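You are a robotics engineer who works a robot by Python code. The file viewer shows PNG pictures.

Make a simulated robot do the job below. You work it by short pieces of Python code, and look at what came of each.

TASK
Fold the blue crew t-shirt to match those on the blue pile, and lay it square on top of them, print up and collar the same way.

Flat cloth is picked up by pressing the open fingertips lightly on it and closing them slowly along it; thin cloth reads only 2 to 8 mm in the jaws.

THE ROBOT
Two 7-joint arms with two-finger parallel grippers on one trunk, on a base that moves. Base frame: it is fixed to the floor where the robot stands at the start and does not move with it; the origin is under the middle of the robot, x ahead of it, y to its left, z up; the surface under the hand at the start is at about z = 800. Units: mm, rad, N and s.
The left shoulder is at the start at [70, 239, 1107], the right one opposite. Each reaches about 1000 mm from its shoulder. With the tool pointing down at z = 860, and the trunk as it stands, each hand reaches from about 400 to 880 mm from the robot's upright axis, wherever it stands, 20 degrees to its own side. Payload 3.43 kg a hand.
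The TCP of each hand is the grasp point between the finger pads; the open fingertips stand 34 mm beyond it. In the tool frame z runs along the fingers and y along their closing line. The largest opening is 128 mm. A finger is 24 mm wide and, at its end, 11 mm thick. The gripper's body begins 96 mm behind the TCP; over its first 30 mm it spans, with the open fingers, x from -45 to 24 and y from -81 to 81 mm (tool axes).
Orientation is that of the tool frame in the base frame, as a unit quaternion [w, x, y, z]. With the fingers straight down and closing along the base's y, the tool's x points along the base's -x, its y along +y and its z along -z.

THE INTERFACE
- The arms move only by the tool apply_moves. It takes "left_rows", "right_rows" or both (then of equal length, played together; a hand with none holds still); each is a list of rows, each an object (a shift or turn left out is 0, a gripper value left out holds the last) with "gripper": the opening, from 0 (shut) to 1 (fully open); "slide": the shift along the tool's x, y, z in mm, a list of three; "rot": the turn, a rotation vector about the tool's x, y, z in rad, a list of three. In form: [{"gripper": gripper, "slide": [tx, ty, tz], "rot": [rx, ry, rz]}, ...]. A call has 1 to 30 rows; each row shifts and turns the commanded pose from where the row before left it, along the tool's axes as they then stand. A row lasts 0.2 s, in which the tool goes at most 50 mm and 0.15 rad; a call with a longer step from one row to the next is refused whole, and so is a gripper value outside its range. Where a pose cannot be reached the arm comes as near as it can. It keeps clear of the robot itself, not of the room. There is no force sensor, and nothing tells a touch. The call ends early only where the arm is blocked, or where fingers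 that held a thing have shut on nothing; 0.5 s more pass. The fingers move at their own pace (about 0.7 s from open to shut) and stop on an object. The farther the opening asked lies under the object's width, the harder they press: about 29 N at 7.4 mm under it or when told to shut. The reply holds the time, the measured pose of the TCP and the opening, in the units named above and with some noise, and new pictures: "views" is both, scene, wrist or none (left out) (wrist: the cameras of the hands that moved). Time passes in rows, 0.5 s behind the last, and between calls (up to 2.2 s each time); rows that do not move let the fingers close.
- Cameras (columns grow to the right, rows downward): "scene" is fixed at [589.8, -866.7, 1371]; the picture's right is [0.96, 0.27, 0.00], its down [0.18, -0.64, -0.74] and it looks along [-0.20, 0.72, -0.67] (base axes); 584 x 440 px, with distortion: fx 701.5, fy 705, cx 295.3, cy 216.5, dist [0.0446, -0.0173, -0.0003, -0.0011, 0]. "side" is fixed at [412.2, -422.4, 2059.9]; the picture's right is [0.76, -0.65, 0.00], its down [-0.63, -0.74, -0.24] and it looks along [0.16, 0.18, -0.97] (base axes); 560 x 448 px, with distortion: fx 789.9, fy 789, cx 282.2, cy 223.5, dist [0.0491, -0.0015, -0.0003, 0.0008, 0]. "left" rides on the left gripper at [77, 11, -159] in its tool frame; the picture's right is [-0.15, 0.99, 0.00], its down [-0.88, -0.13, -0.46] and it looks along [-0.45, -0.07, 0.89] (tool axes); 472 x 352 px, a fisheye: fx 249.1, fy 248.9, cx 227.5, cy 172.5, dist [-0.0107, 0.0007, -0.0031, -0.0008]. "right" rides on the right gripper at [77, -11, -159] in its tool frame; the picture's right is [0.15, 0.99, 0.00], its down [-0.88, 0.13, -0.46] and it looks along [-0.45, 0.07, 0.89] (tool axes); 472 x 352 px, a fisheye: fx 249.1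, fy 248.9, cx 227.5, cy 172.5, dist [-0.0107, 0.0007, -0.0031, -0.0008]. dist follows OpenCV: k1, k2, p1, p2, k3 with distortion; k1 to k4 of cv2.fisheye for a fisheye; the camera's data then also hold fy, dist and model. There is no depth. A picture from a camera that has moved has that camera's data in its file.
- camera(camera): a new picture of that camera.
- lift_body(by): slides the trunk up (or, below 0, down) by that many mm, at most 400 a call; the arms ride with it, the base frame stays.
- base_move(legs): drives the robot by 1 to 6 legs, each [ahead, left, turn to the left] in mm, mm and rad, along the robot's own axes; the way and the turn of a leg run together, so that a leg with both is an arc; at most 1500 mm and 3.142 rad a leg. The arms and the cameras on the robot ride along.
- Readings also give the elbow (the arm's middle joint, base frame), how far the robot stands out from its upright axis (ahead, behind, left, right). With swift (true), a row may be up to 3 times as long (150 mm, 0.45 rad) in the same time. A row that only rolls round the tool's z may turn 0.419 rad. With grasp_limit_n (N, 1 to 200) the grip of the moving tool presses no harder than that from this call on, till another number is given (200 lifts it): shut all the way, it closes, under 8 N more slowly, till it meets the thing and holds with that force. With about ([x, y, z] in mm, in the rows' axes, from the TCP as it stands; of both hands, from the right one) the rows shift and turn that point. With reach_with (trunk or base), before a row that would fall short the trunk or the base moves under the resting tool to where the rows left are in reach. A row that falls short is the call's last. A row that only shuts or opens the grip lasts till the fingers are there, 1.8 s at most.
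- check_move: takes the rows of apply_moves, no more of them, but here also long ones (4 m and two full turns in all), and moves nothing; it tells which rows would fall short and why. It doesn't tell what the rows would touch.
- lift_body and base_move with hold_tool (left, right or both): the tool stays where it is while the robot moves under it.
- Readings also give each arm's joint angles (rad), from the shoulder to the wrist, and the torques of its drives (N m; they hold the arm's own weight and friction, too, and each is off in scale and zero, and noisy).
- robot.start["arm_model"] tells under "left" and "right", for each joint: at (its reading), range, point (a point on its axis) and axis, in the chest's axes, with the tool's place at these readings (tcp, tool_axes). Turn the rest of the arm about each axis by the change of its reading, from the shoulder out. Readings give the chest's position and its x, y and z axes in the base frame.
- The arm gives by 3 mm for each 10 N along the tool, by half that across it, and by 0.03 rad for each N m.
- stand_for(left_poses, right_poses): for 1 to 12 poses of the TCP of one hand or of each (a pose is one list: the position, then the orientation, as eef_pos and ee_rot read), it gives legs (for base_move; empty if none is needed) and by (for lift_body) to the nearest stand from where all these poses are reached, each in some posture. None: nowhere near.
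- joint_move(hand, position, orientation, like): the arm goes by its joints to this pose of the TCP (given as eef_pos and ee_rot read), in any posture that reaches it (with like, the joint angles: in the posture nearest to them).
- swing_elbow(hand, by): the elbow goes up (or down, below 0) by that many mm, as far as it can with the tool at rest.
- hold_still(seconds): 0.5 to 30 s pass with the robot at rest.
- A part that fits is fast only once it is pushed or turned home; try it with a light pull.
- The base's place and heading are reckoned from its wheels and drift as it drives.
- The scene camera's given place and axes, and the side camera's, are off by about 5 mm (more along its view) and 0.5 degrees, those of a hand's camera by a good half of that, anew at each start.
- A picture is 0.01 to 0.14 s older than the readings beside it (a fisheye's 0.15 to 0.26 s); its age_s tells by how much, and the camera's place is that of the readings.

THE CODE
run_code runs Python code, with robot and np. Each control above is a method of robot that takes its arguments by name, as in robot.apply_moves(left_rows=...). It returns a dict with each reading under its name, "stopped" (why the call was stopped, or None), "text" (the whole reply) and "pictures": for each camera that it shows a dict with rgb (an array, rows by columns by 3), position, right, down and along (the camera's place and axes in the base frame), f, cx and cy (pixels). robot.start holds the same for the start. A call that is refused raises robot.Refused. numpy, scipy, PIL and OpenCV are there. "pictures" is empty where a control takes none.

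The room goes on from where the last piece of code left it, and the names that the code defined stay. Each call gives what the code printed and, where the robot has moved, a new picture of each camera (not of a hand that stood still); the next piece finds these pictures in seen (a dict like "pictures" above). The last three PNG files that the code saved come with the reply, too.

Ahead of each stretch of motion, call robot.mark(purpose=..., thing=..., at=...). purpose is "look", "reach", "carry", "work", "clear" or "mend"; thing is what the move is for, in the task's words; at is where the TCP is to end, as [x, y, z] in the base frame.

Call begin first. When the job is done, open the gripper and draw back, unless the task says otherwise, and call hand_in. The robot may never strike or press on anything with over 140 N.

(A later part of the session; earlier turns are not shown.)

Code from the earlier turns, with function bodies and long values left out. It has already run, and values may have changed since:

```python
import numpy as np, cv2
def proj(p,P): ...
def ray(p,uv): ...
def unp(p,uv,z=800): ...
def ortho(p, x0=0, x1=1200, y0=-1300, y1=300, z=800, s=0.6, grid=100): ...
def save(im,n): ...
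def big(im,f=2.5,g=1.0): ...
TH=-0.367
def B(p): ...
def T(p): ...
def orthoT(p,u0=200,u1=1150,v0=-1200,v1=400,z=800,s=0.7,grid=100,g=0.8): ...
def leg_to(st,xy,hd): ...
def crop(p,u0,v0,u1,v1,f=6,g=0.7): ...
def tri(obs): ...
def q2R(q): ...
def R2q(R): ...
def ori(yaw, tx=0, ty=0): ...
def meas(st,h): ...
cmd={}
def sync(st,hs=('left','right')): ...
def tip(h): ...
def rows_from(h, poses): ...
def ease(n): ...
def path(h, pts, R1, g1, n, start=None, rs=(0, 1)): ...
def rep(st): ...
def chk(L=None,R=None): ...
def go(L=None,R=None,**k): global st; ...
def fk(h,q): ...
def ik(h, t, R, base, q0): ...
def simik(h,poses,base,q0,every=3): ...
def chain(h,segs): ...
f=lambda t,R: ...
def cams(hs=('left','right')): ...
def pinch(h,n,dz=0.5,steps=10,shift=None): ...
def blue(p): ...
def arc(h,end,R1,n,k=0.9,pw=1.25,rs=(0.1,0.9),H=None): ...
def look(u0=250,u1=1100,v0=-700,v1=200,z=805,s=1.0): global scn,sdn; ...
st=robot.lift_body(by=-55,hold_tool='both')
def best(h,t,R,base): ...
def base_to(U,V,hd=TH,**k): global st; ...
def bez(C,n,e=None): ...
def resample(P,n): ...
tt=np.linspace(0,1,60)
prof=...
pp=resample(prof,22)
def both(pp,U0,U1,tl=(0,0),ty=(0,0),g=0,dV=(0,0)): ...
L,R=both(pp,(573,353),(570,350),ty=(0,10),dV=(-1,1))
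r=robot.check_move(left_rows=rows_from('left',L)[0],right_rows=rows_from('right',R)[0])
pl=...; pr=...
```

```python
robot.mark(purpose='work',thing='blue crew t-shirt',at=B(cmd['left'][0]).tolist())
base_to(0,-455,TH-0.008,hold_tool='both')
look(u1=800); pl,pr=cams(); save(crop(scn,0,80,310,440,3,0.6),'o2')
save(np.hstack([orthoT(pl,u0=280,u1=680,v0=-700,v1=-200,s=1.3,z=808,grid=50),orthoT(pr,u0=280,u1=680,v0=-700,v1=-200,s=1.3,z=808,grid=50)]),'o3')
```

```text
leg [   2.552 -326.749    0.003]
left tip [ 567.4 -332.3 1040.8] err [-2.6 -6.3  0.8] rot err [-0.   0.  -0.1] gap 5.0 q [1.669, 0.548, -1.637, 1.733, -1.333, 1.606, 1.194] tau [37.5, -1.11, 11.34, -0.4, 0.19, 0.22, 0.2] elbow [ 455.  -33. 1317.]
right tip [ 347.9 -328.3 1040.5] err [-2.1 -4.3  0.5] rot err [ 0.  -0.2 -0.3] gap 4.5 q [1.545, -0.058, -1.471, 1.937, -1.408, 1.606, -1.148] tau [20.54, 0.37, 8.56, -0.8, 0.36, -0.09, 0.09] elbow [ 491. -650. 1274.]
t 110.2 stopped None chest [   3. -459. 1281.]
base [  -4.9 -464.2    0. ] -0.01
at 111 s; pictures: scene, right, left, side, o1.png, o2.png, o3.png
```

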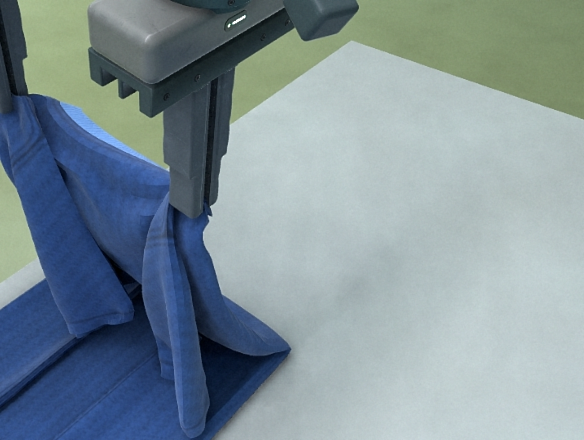

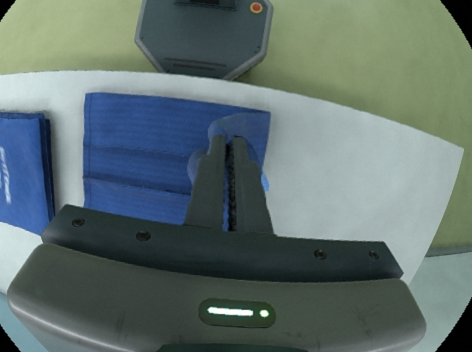

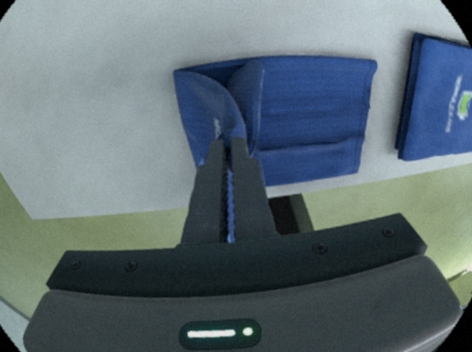

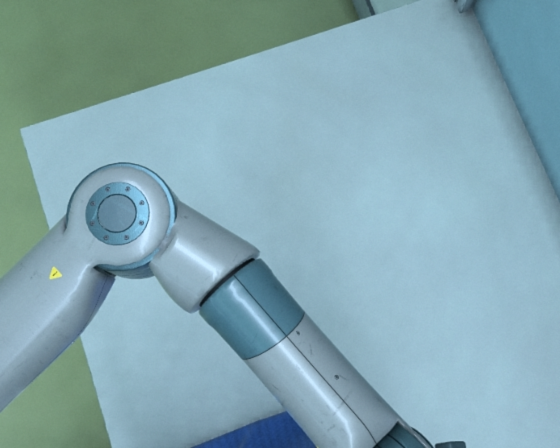

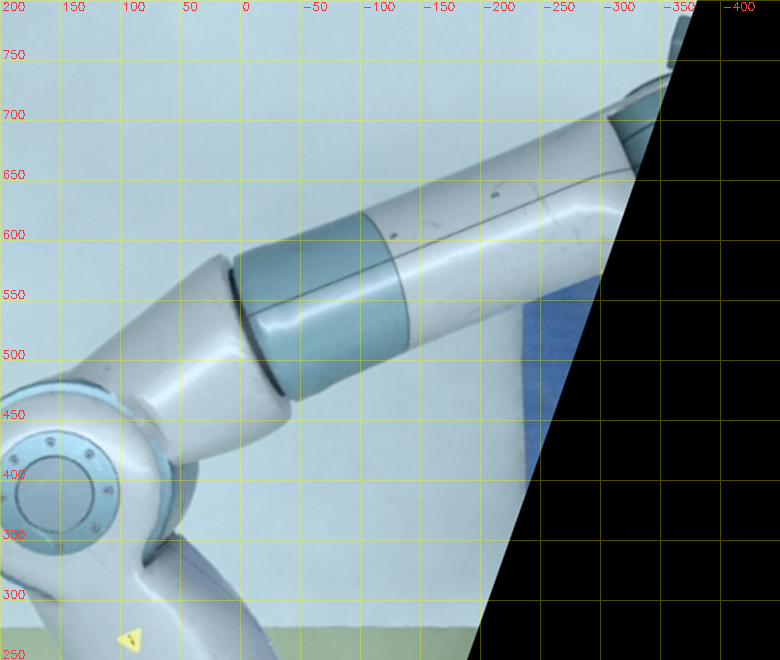

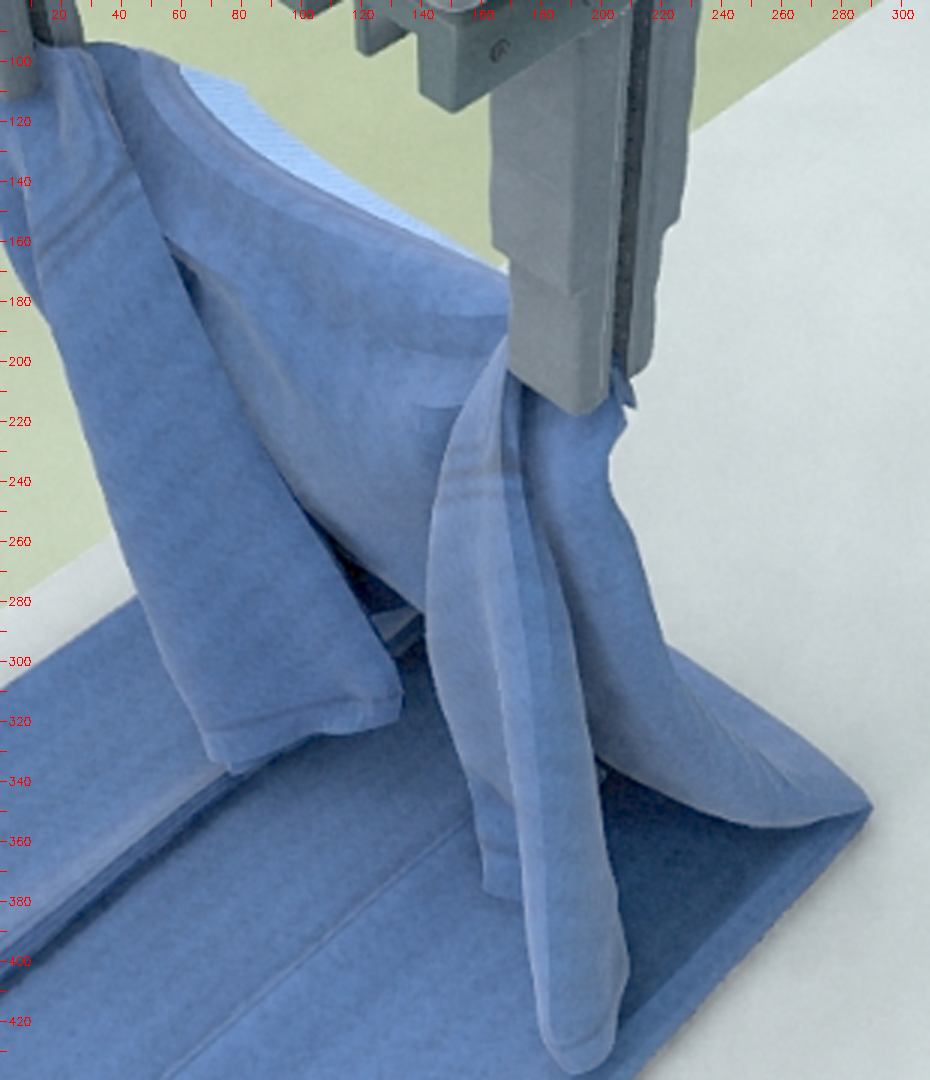

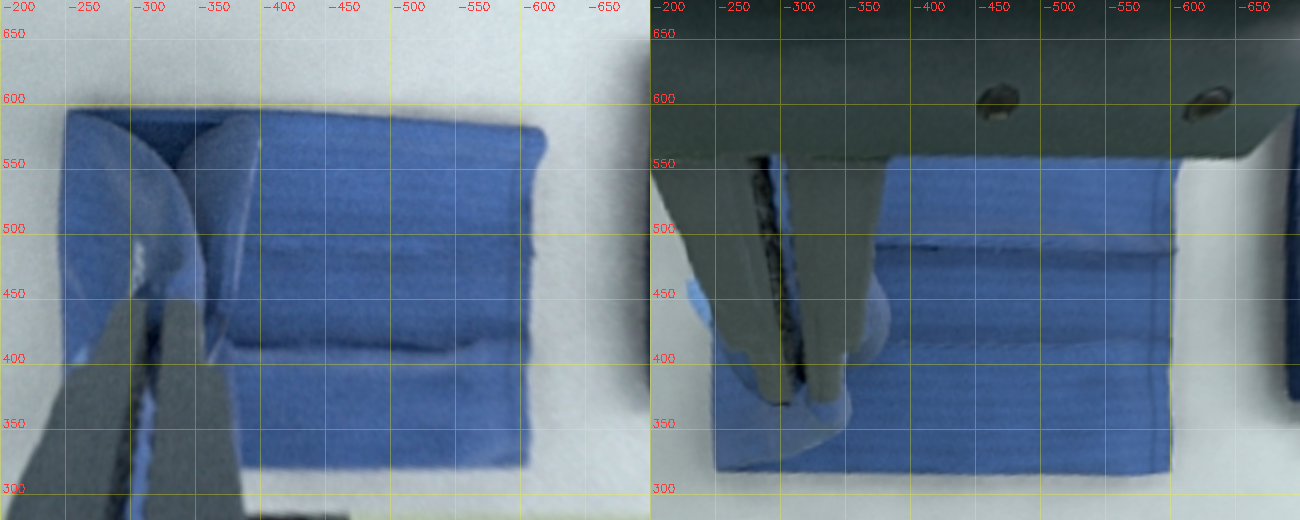

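```python
sync(st)
pp=resample(bez([[-330,1040],[-318,1072],[-290,1082],[-258,1080]],0,tt),8)
L,R=both(pp,(567,348),(556,338),ty=(10,8),dV=(-1,1))
r=robot.check_move(left_rows=rows_from('left',L)[0],right_rows=rows_from('right',R)[0]); print(r['text'])
if 'every row' in r['text']:
    robot.mark(purpose='mend',thing='blue crew t-shirt',at=B(L[-1][0]+[0,0,34]).tolist())
    go(L,R)
    look(u1=800); pl,pr=cams(); save(crop(scn,0,20,350,440,2.6,0.6),'o2')
    save(np.hstack([crop(pl,150,30,310,200,4),crop(pr,150,70,310,240,4)]),'o3')
```

```text
every row is in reach
left tip [ 556.3 -261.6 1079.5] err [ 0.3 -2.6 -0.5] rot err [ 0.   0.  -0.1] gap 5.0 q [1.726, 0.709, -1.604, 1.829, -1.318, 1.665, 1.14] tau [34.74, -2.35, 11.34, -0.69, 0.02, -0.06, 0.3] elbow [ 417.   27. 1334.]
right tip [ 337.8 -259.4 1079.8] err [-0.2 -2.4 -0.2] rot err [-0.  -0.3  0.1] gap 4.5 q [1.621, -0.227, -1.428, 1.773, -1.377, 1.635, -1.14] tau [19.31, 1.74, 8.9, -1.82, 0.42, -0.07, 0.05] elbow [ 475. -579. 1307.]
t 113.5 stopped None chest [   3. -459. 1281.]
at 115 s; pictures: scene, right, left, side, o1.png, o2.png, o3.png
```

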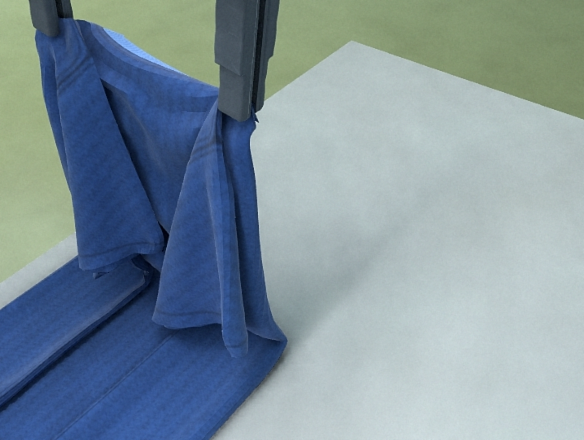

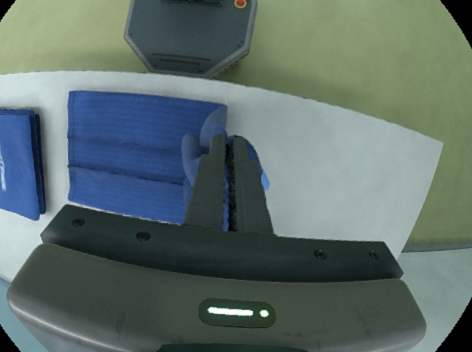

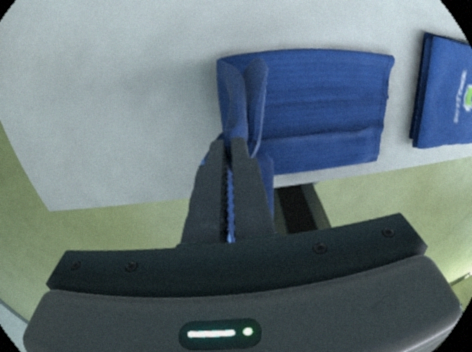

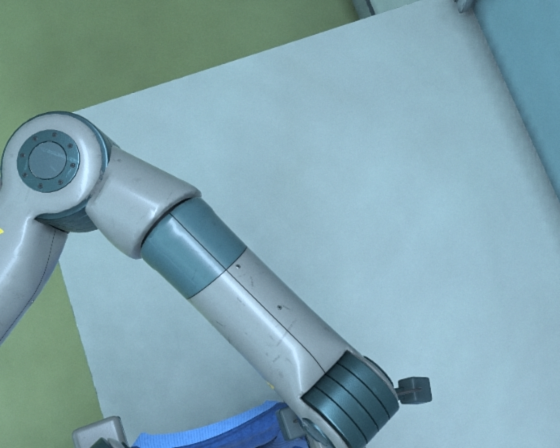

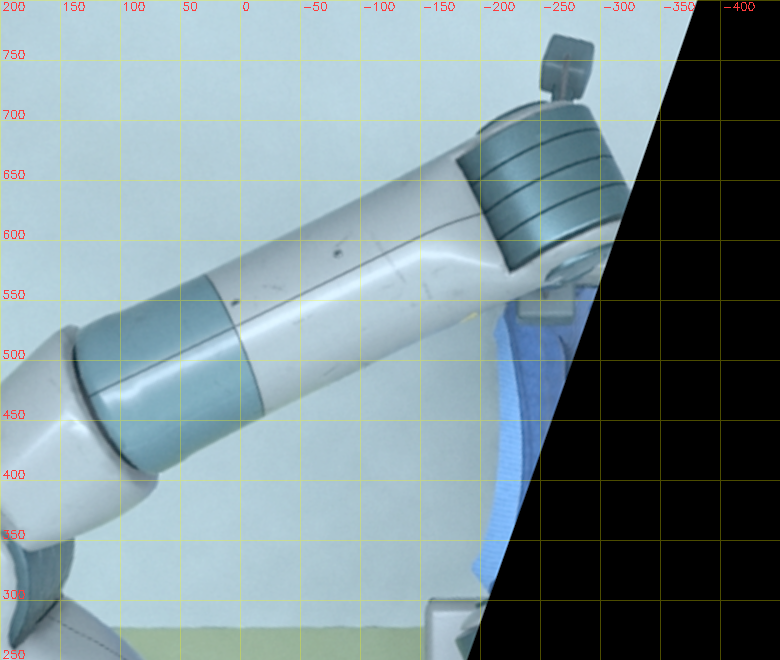

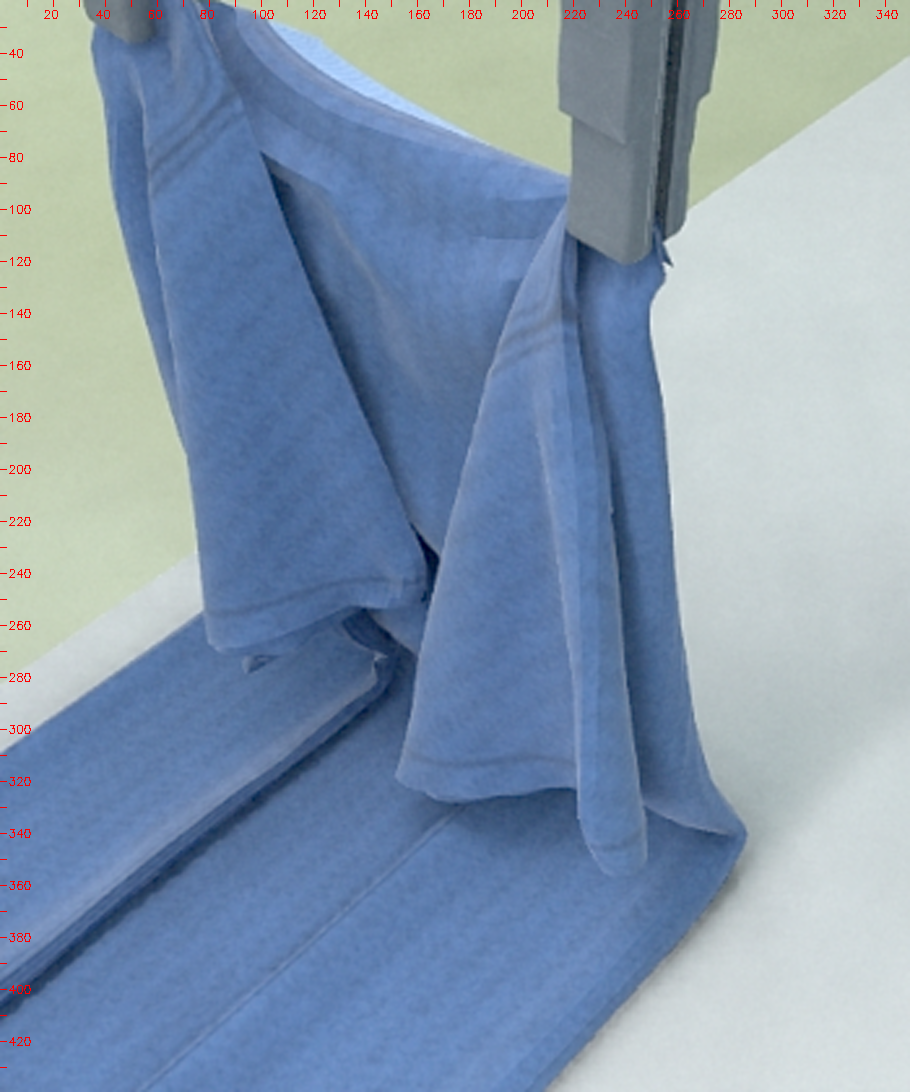

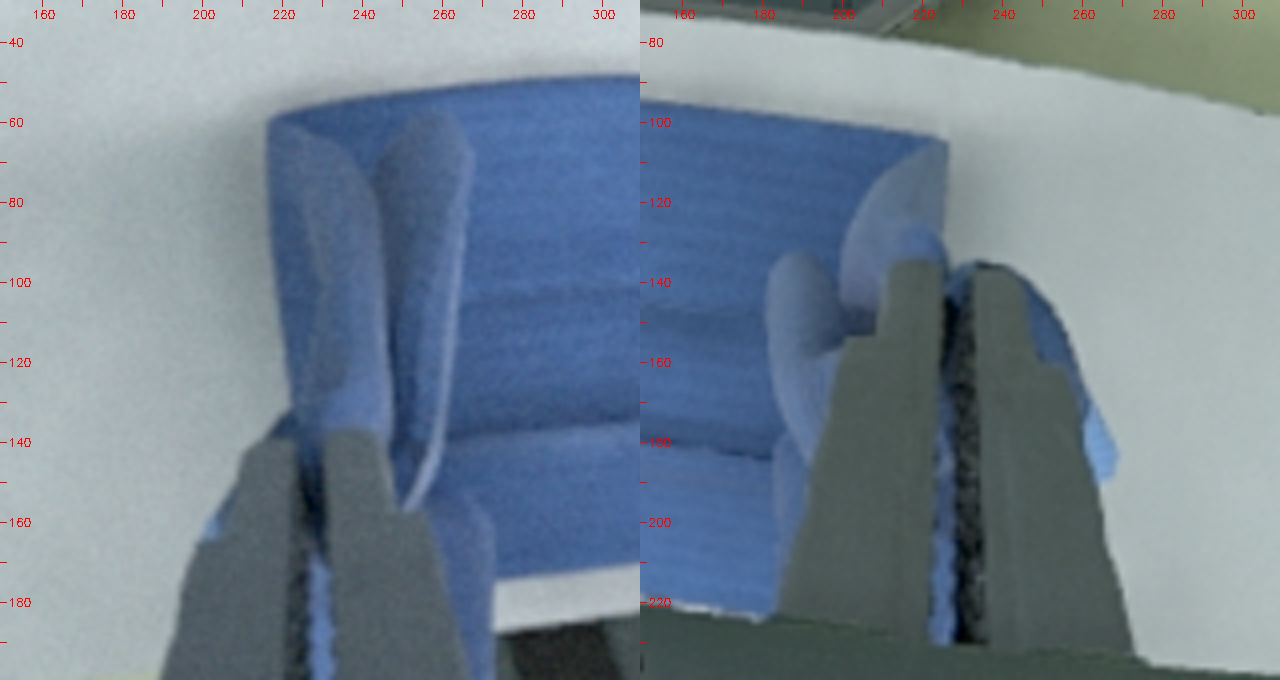

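```python
prof=np.vstack([bez([[-258,1080],[-256,1055],[-265,1048],[-300,1022]],0,tt),bez([[-300,1022],[-360,978],[-420,900],[-470,862]],0,tt)[1:]])
pp=resample(prof,18)
L,R=both(pp,(556,338),(560,340),tl=(0,18),ty=(8,2),dV=(-1,1))
print(L[-1][1][:,2],R[-1][1][:,2])
r=robot.check_move(left_rows=rows_from('left',L)[0],right_rows=rows_from('right',R)[0]); print(r['text'])
if 'every row' in r['text'] and L[-1][1][1,2]>0 and R[-1][1][1,2]>0:
    robot.mark(purpose='work',thing='blue crew t-shirt',at=B(L[-1][0]-34*L[-1][1][:,2]).tolist())
    go(L,R)
    look(u1=800); pl,pr=cams()
    save(np.hstack([orthoT(pl,u0=280,u1=680,v0=-700,v1=-200,s=1.3,z=815,grid=50),orthoT(pr,u0=280,u1=680,v0=-700,v1=-200,s=1.3,z=815,grid=50)]),'o1')
    save(np.hstack([big(pl['rgb'],1.6,0.7),big(pr['rgb'],1.6,0.7)]),'o3')
```

```text
[-0.0348995   0.30882875 -0.95047716] [-0.0348995   0.30882875 -0.95047716]
every row is in reach
left tip [ 560.2 -472.6  861.9] err [ 0.2 -1.6 -0.1] rot err [-0.   0.1  0.1] gap 4.8 q [1.456, 0.045, -1.855, 1.457, -1.662, 1.587, 1.466] tau [40.48, -0.98, 9.71, 1.76, -0.16, 0.35, 0.28] elbow [ 496. -240. 1223.]
right tip [ 340.  -470.5  862.1] err [-0.  -1.5  0.1] rot err [-0.   0.   0.2] gap 4.5 q [1.204, 0.494, -1.747, 2.377, -2.119, 1.264, -1.241] tau [17.02, 1.53, 6.19, 3.21, 0.03, -0.33, 0.13] elbow [ 426. -881. 1136.]
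t 119.6 stopped None chest [   3. -462. 1282.]
at 120 s; pictures: scene, right, left, side, o2.png, o1.png, o3.png
```

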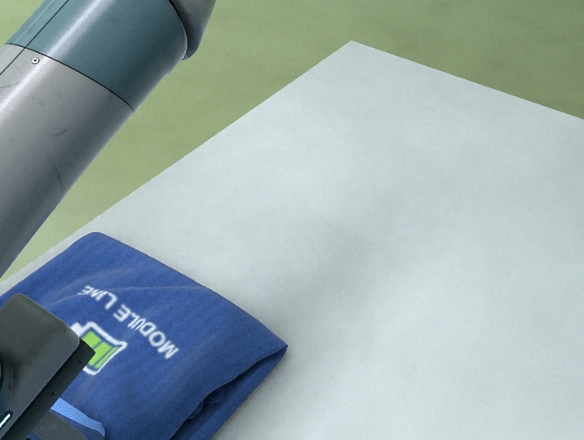

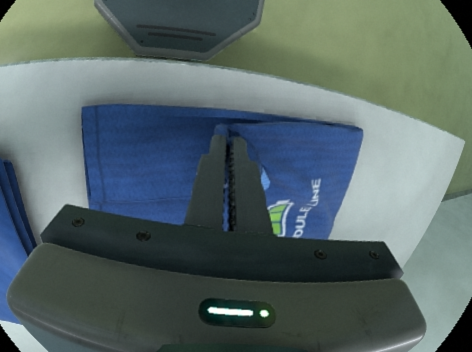

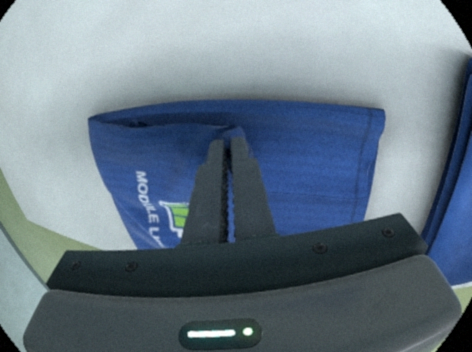

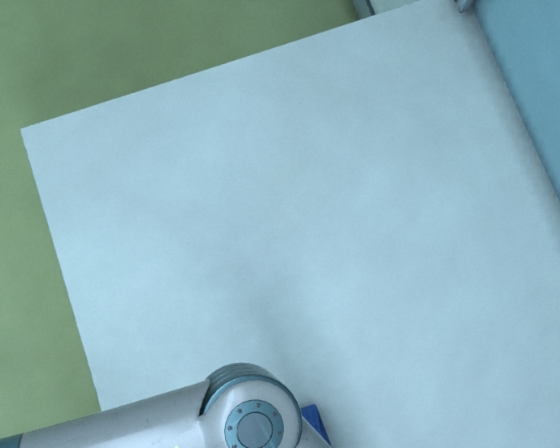

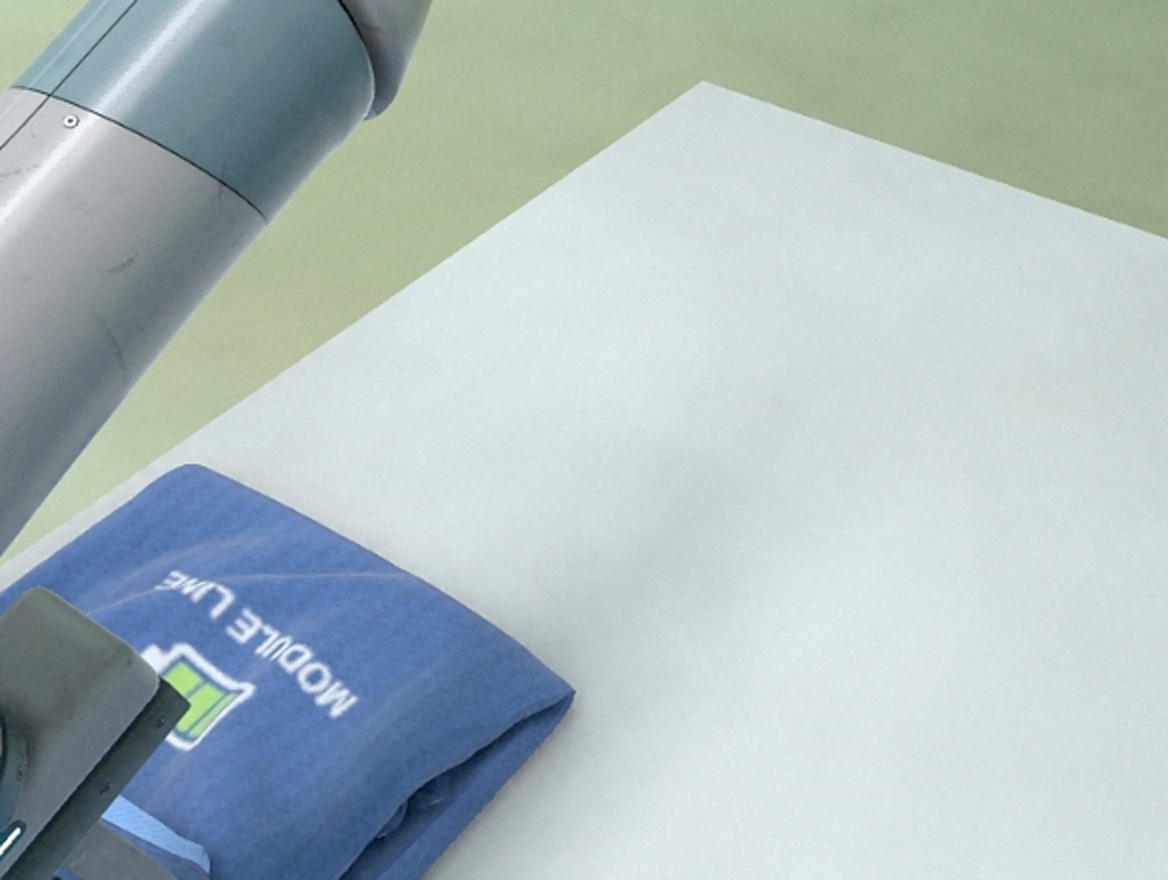

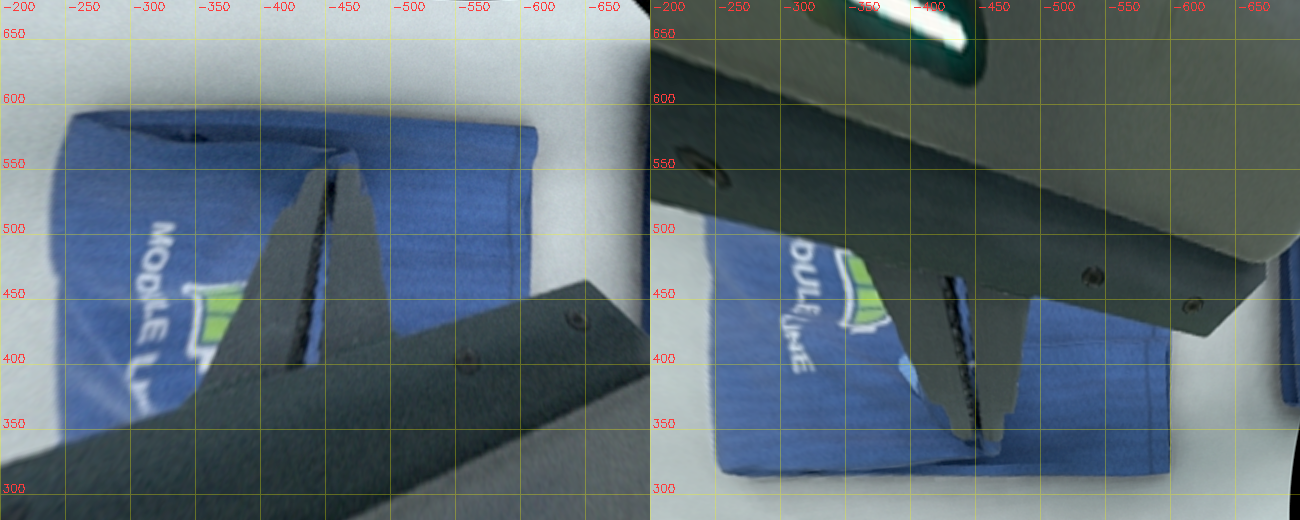

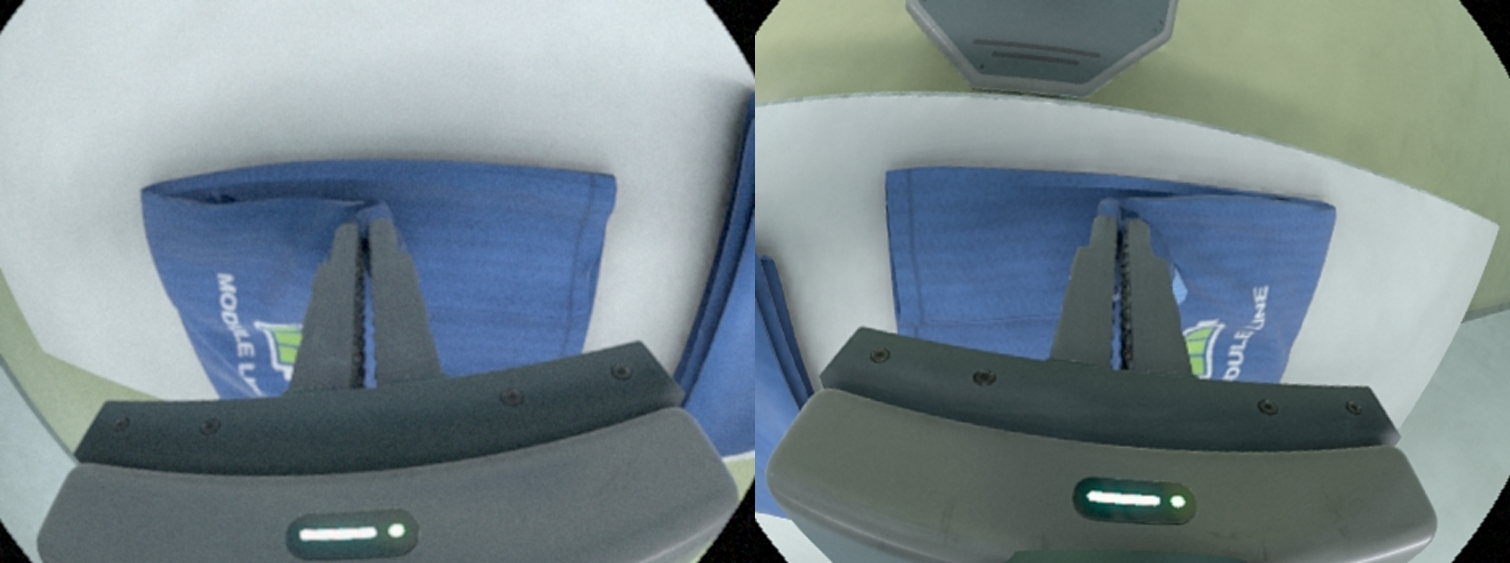

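```python
pp=resample(bez([[-470,862],[-495,842],[-515,832],[-534,829]],0,tt),8)
L,R=both(pp,(560,340),(562,339),tl=(18,30),ty=(2,0),dV=(-1,2))
r=robot.check_move(left_rows=rows_from('left',L)[0],right_rows=rows_from('right',R)[0]); print(r['text'])
if 'every row' in r['text']:
    robot.mark(purpose='work',thing='blue crew t-shirt',at=B(L[-1][0]-34*L[-1][1][:,2]).tolist())
    go(L,R)
    look(u1=800); pl,pr=cams()
    save(np.hstack([orthoT(pl,u0=280,u1=680,v0=-700,v1=-200,s=1.3,z=812,grid=50),orthoT(pr,u0=280,u1=680,v0=-700,v1=-200,s=1.3,z=812,grid=50)]),'o1')
    save(np.hstack([big(pl['rgb'],1.6,0.7),big(pr['rgb'],1.6,0.7)]),'o3')
```

```text
every row is in reach
left tip [ 562.1 -537.1  829. ] err [ 0.1 -2.1 -0. ] rot err [ 0.1 -0.  -0.1] gap 5.0 q [1.375, -0.269, -1.955, 1.052, -1.679, 1.703, 1.386] tau [38.29, -4.35, 7.09, 1.17, -0.42, 0.35, 0.3] elbow [ 464. -370. 1190.]
right tip [ 339.7 -533.8  828.7] err [ 0.7 -1.8 -0.3] rot err [ 0.1 -0.2  0.1] gap 4.2 q [1.08, 0.829, -1.799, 2.4, -2.286, 0.92, -1.485] tau [14.37, 5.43, 4.99, 4.92, 0.23, -0.39, 0.13] elbow [ 333. -999. 1128.]
t 121.9 stopped None chest [   3. -463. 1281.]
at 122 s; pictures: scene, right, left, side, o2.png, o1.png, o3.png
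```

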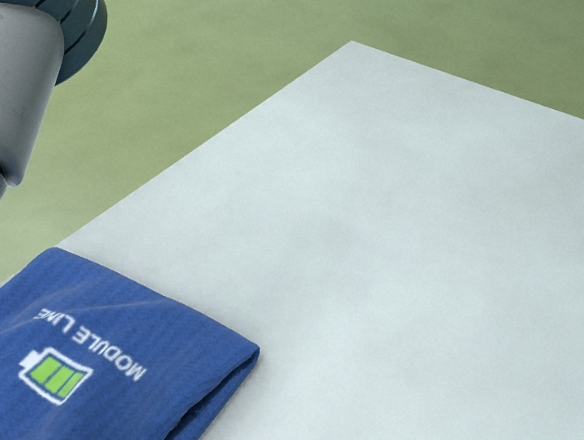

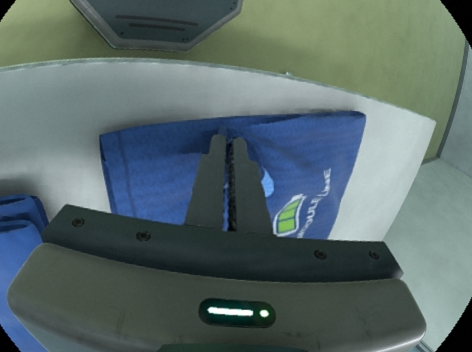

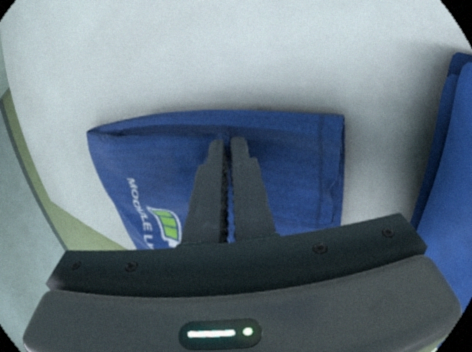

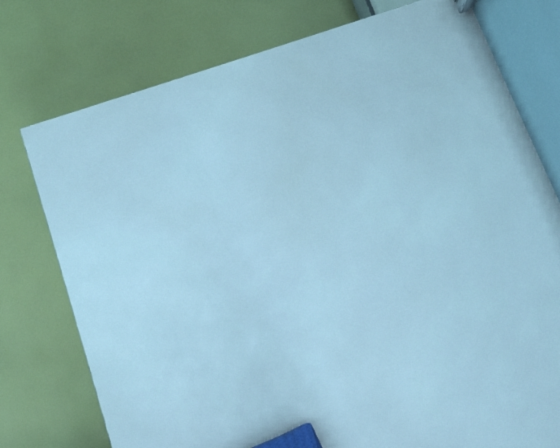

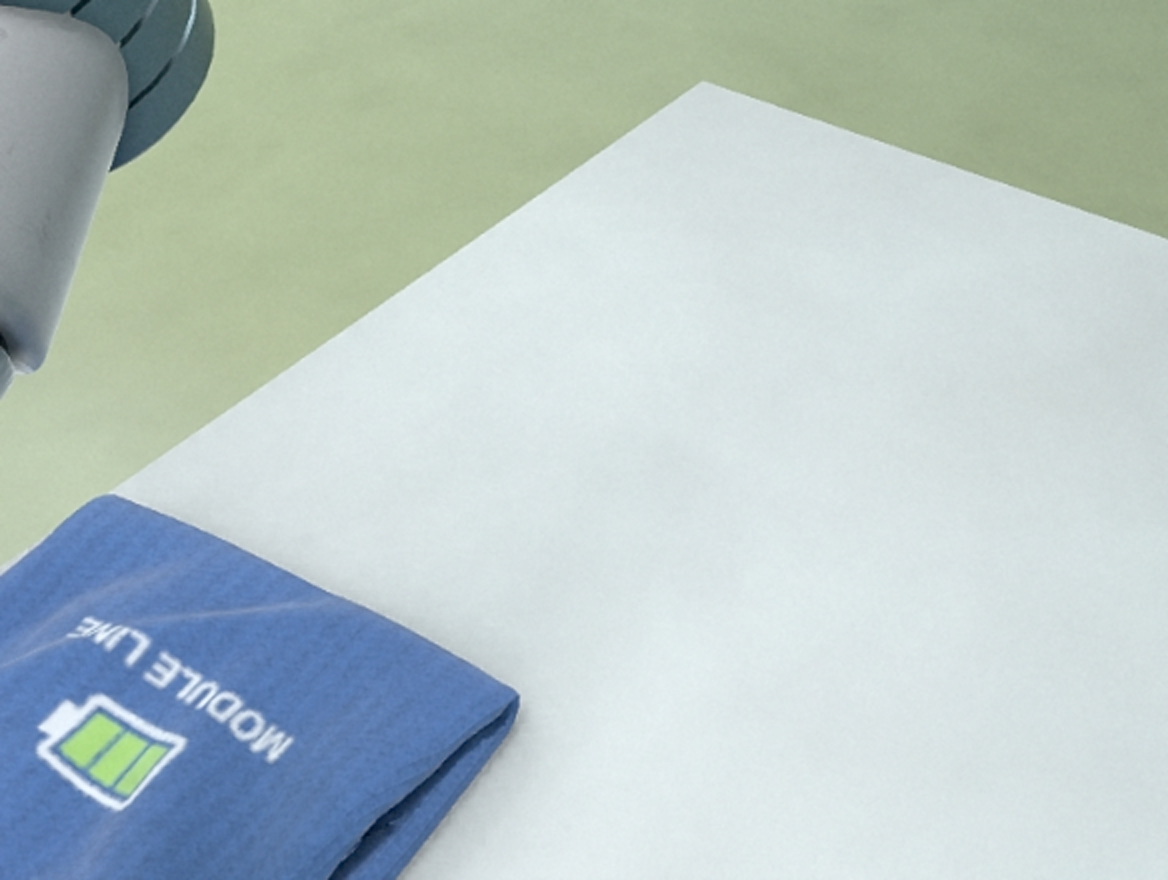

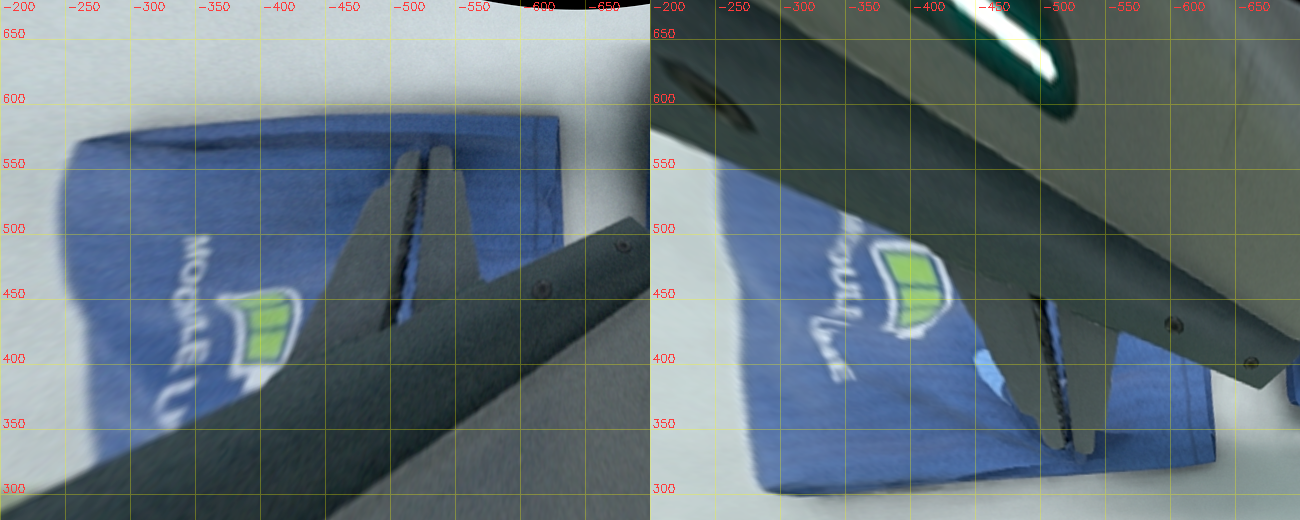

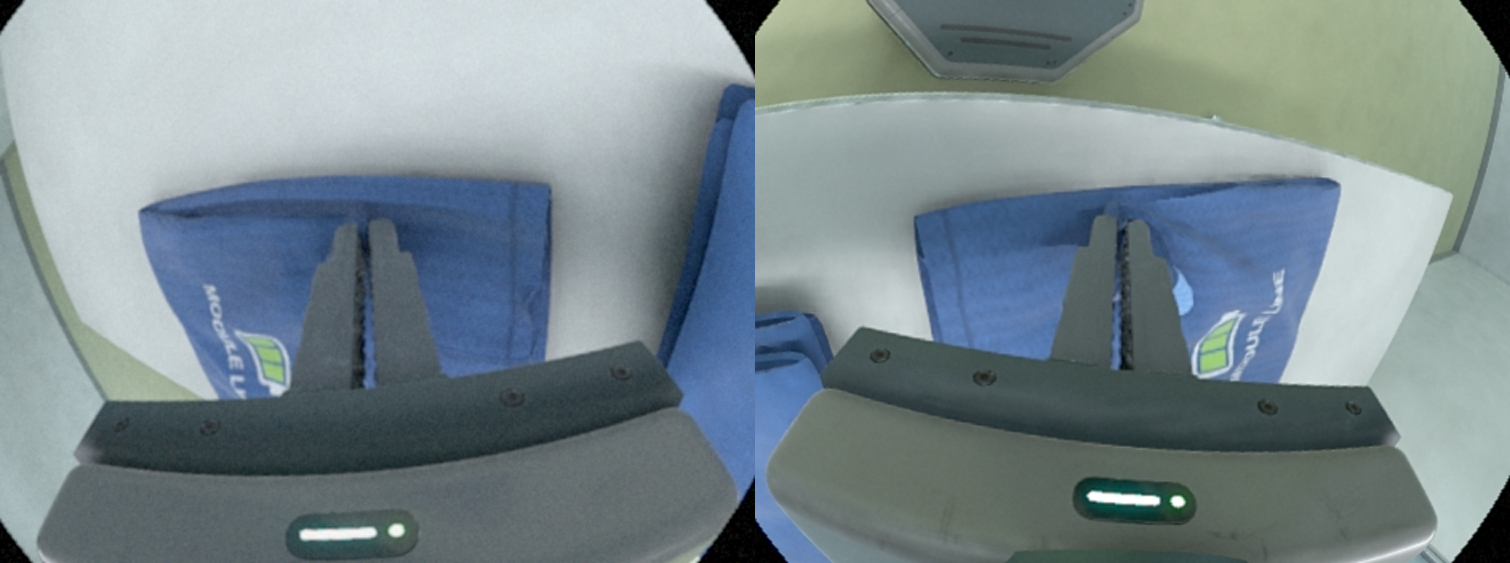

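```python
print('fold far',tri([(scn,(260,348)),(pl,(87.5,132))]))
print('fold near',tri([(scn,(54,247.5)),(pr,(364,113.5))]))
for z in (803,808,813):
    print(z,'hem far',T(unp(pl,(344,115),z))[0].round(0),'hem near',T(unp(pr,(100,135),z))[0].round(0),'fold far (side)',T(unp(sdn,(311,423),z))[0].round(0))
print('scene vs',[T(unp(scn,uv,812))[0].round(0) for uv in ((260,348),(54,247.5),(290,349))])
save(np.hstack([crop(pl,190,90,370,250,3.6),crop(pr,80,90,300,250,3.6)]),'o1')
```

```text
fold far (array([ 575.1, -275.1,  815.1]), [array([-2.1, -2.5]), array([ 0.3, -1.9])])
fold near (array([ 301.1, -302.8,  814.2]), [array([-0.3, -2.3]), array([-1.7,  0.3])])
803 hem far [ 588. -629.  803.] hem near [ 329. -634.  803.] fold far (side) [ 577. -265.  803.]
808 hem far [ 589. -629.  808.] hem near [ 327. -634.  808.] fold far (side) [ 576. -265.  808.]
813 hem far [ 591. -630.  813.] hem near [ 325. -634.  813.] fold far (side) [ 576. -265.  813.]
scene vs [array([ 577., -274.,  812.]), array([ 302., -304.,  812.]), array([ 601., -258.,  812.])]
at 122 s; pictures: o1.png
```

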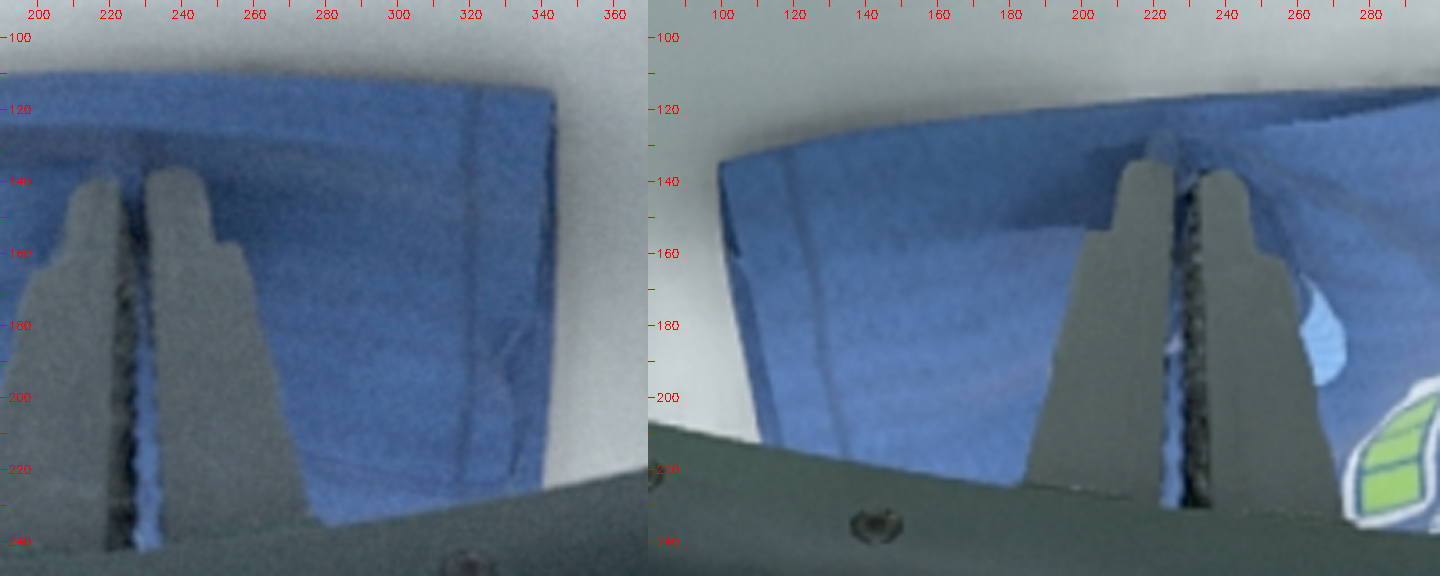

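```python
pp=resample(np.array([[-534,829],[-556,829.]]),6)
L,R=both(pp,(562,339),(562,339),tl=(30,10),ty=(0,0),dV=(-1,2))
L=[(p,r,50*min(1,(i+1)/5)) for i,(p,r,g) in enumerate(L)]; R=[(p,r,50*min(1,(i+1)/5)) for i,(p,r,g) in enumerate(R)]
robot.mark(purpose='clear',thing='blue crew t-shirt',at=B(L[-1][0]-34*L[-1][1][:,2]).tolist())
go(L,R)
look(u1=800); pl,pr=cams()
save(np.hstack([crop(pl,130,80,370,260,3),crop(pr,100,80,340,260,3)]),'o3')
```

```text
left tip [ 562.6 -559.3  828.8] err [ 0.6 -2.3 -0.2] rot err [ 0.   0.  -0.1] gap 49.8 q [1.384, -0.068, -1.833, 1.323, -1.723, 1.457, 1.452] tau [37.98, -2.87, 9.0, 1.5, -0.1, 0.21, 0.23] elbow [ 486. -289. 1196.]
right tip [ 339.1 -556.1  828.6] err [ 0.1 -2.1 -0.4] rot err [ 0.1  0.1 -0. ] gap 50.4 q [1.192, 0.627, -1.838, 2.416, -2.192, 1.325, -1.293] tau [17.02, 2.82, 5.39, 3.19, -0.03, -0.26, 0.15] elbow [ 398. -931. 1140.]
t 123.7 stopped None chest [   3. -463. 1282.]
at 124 s; pictures: scene, right, left, side, o2.png, o1.png, o3.png
```

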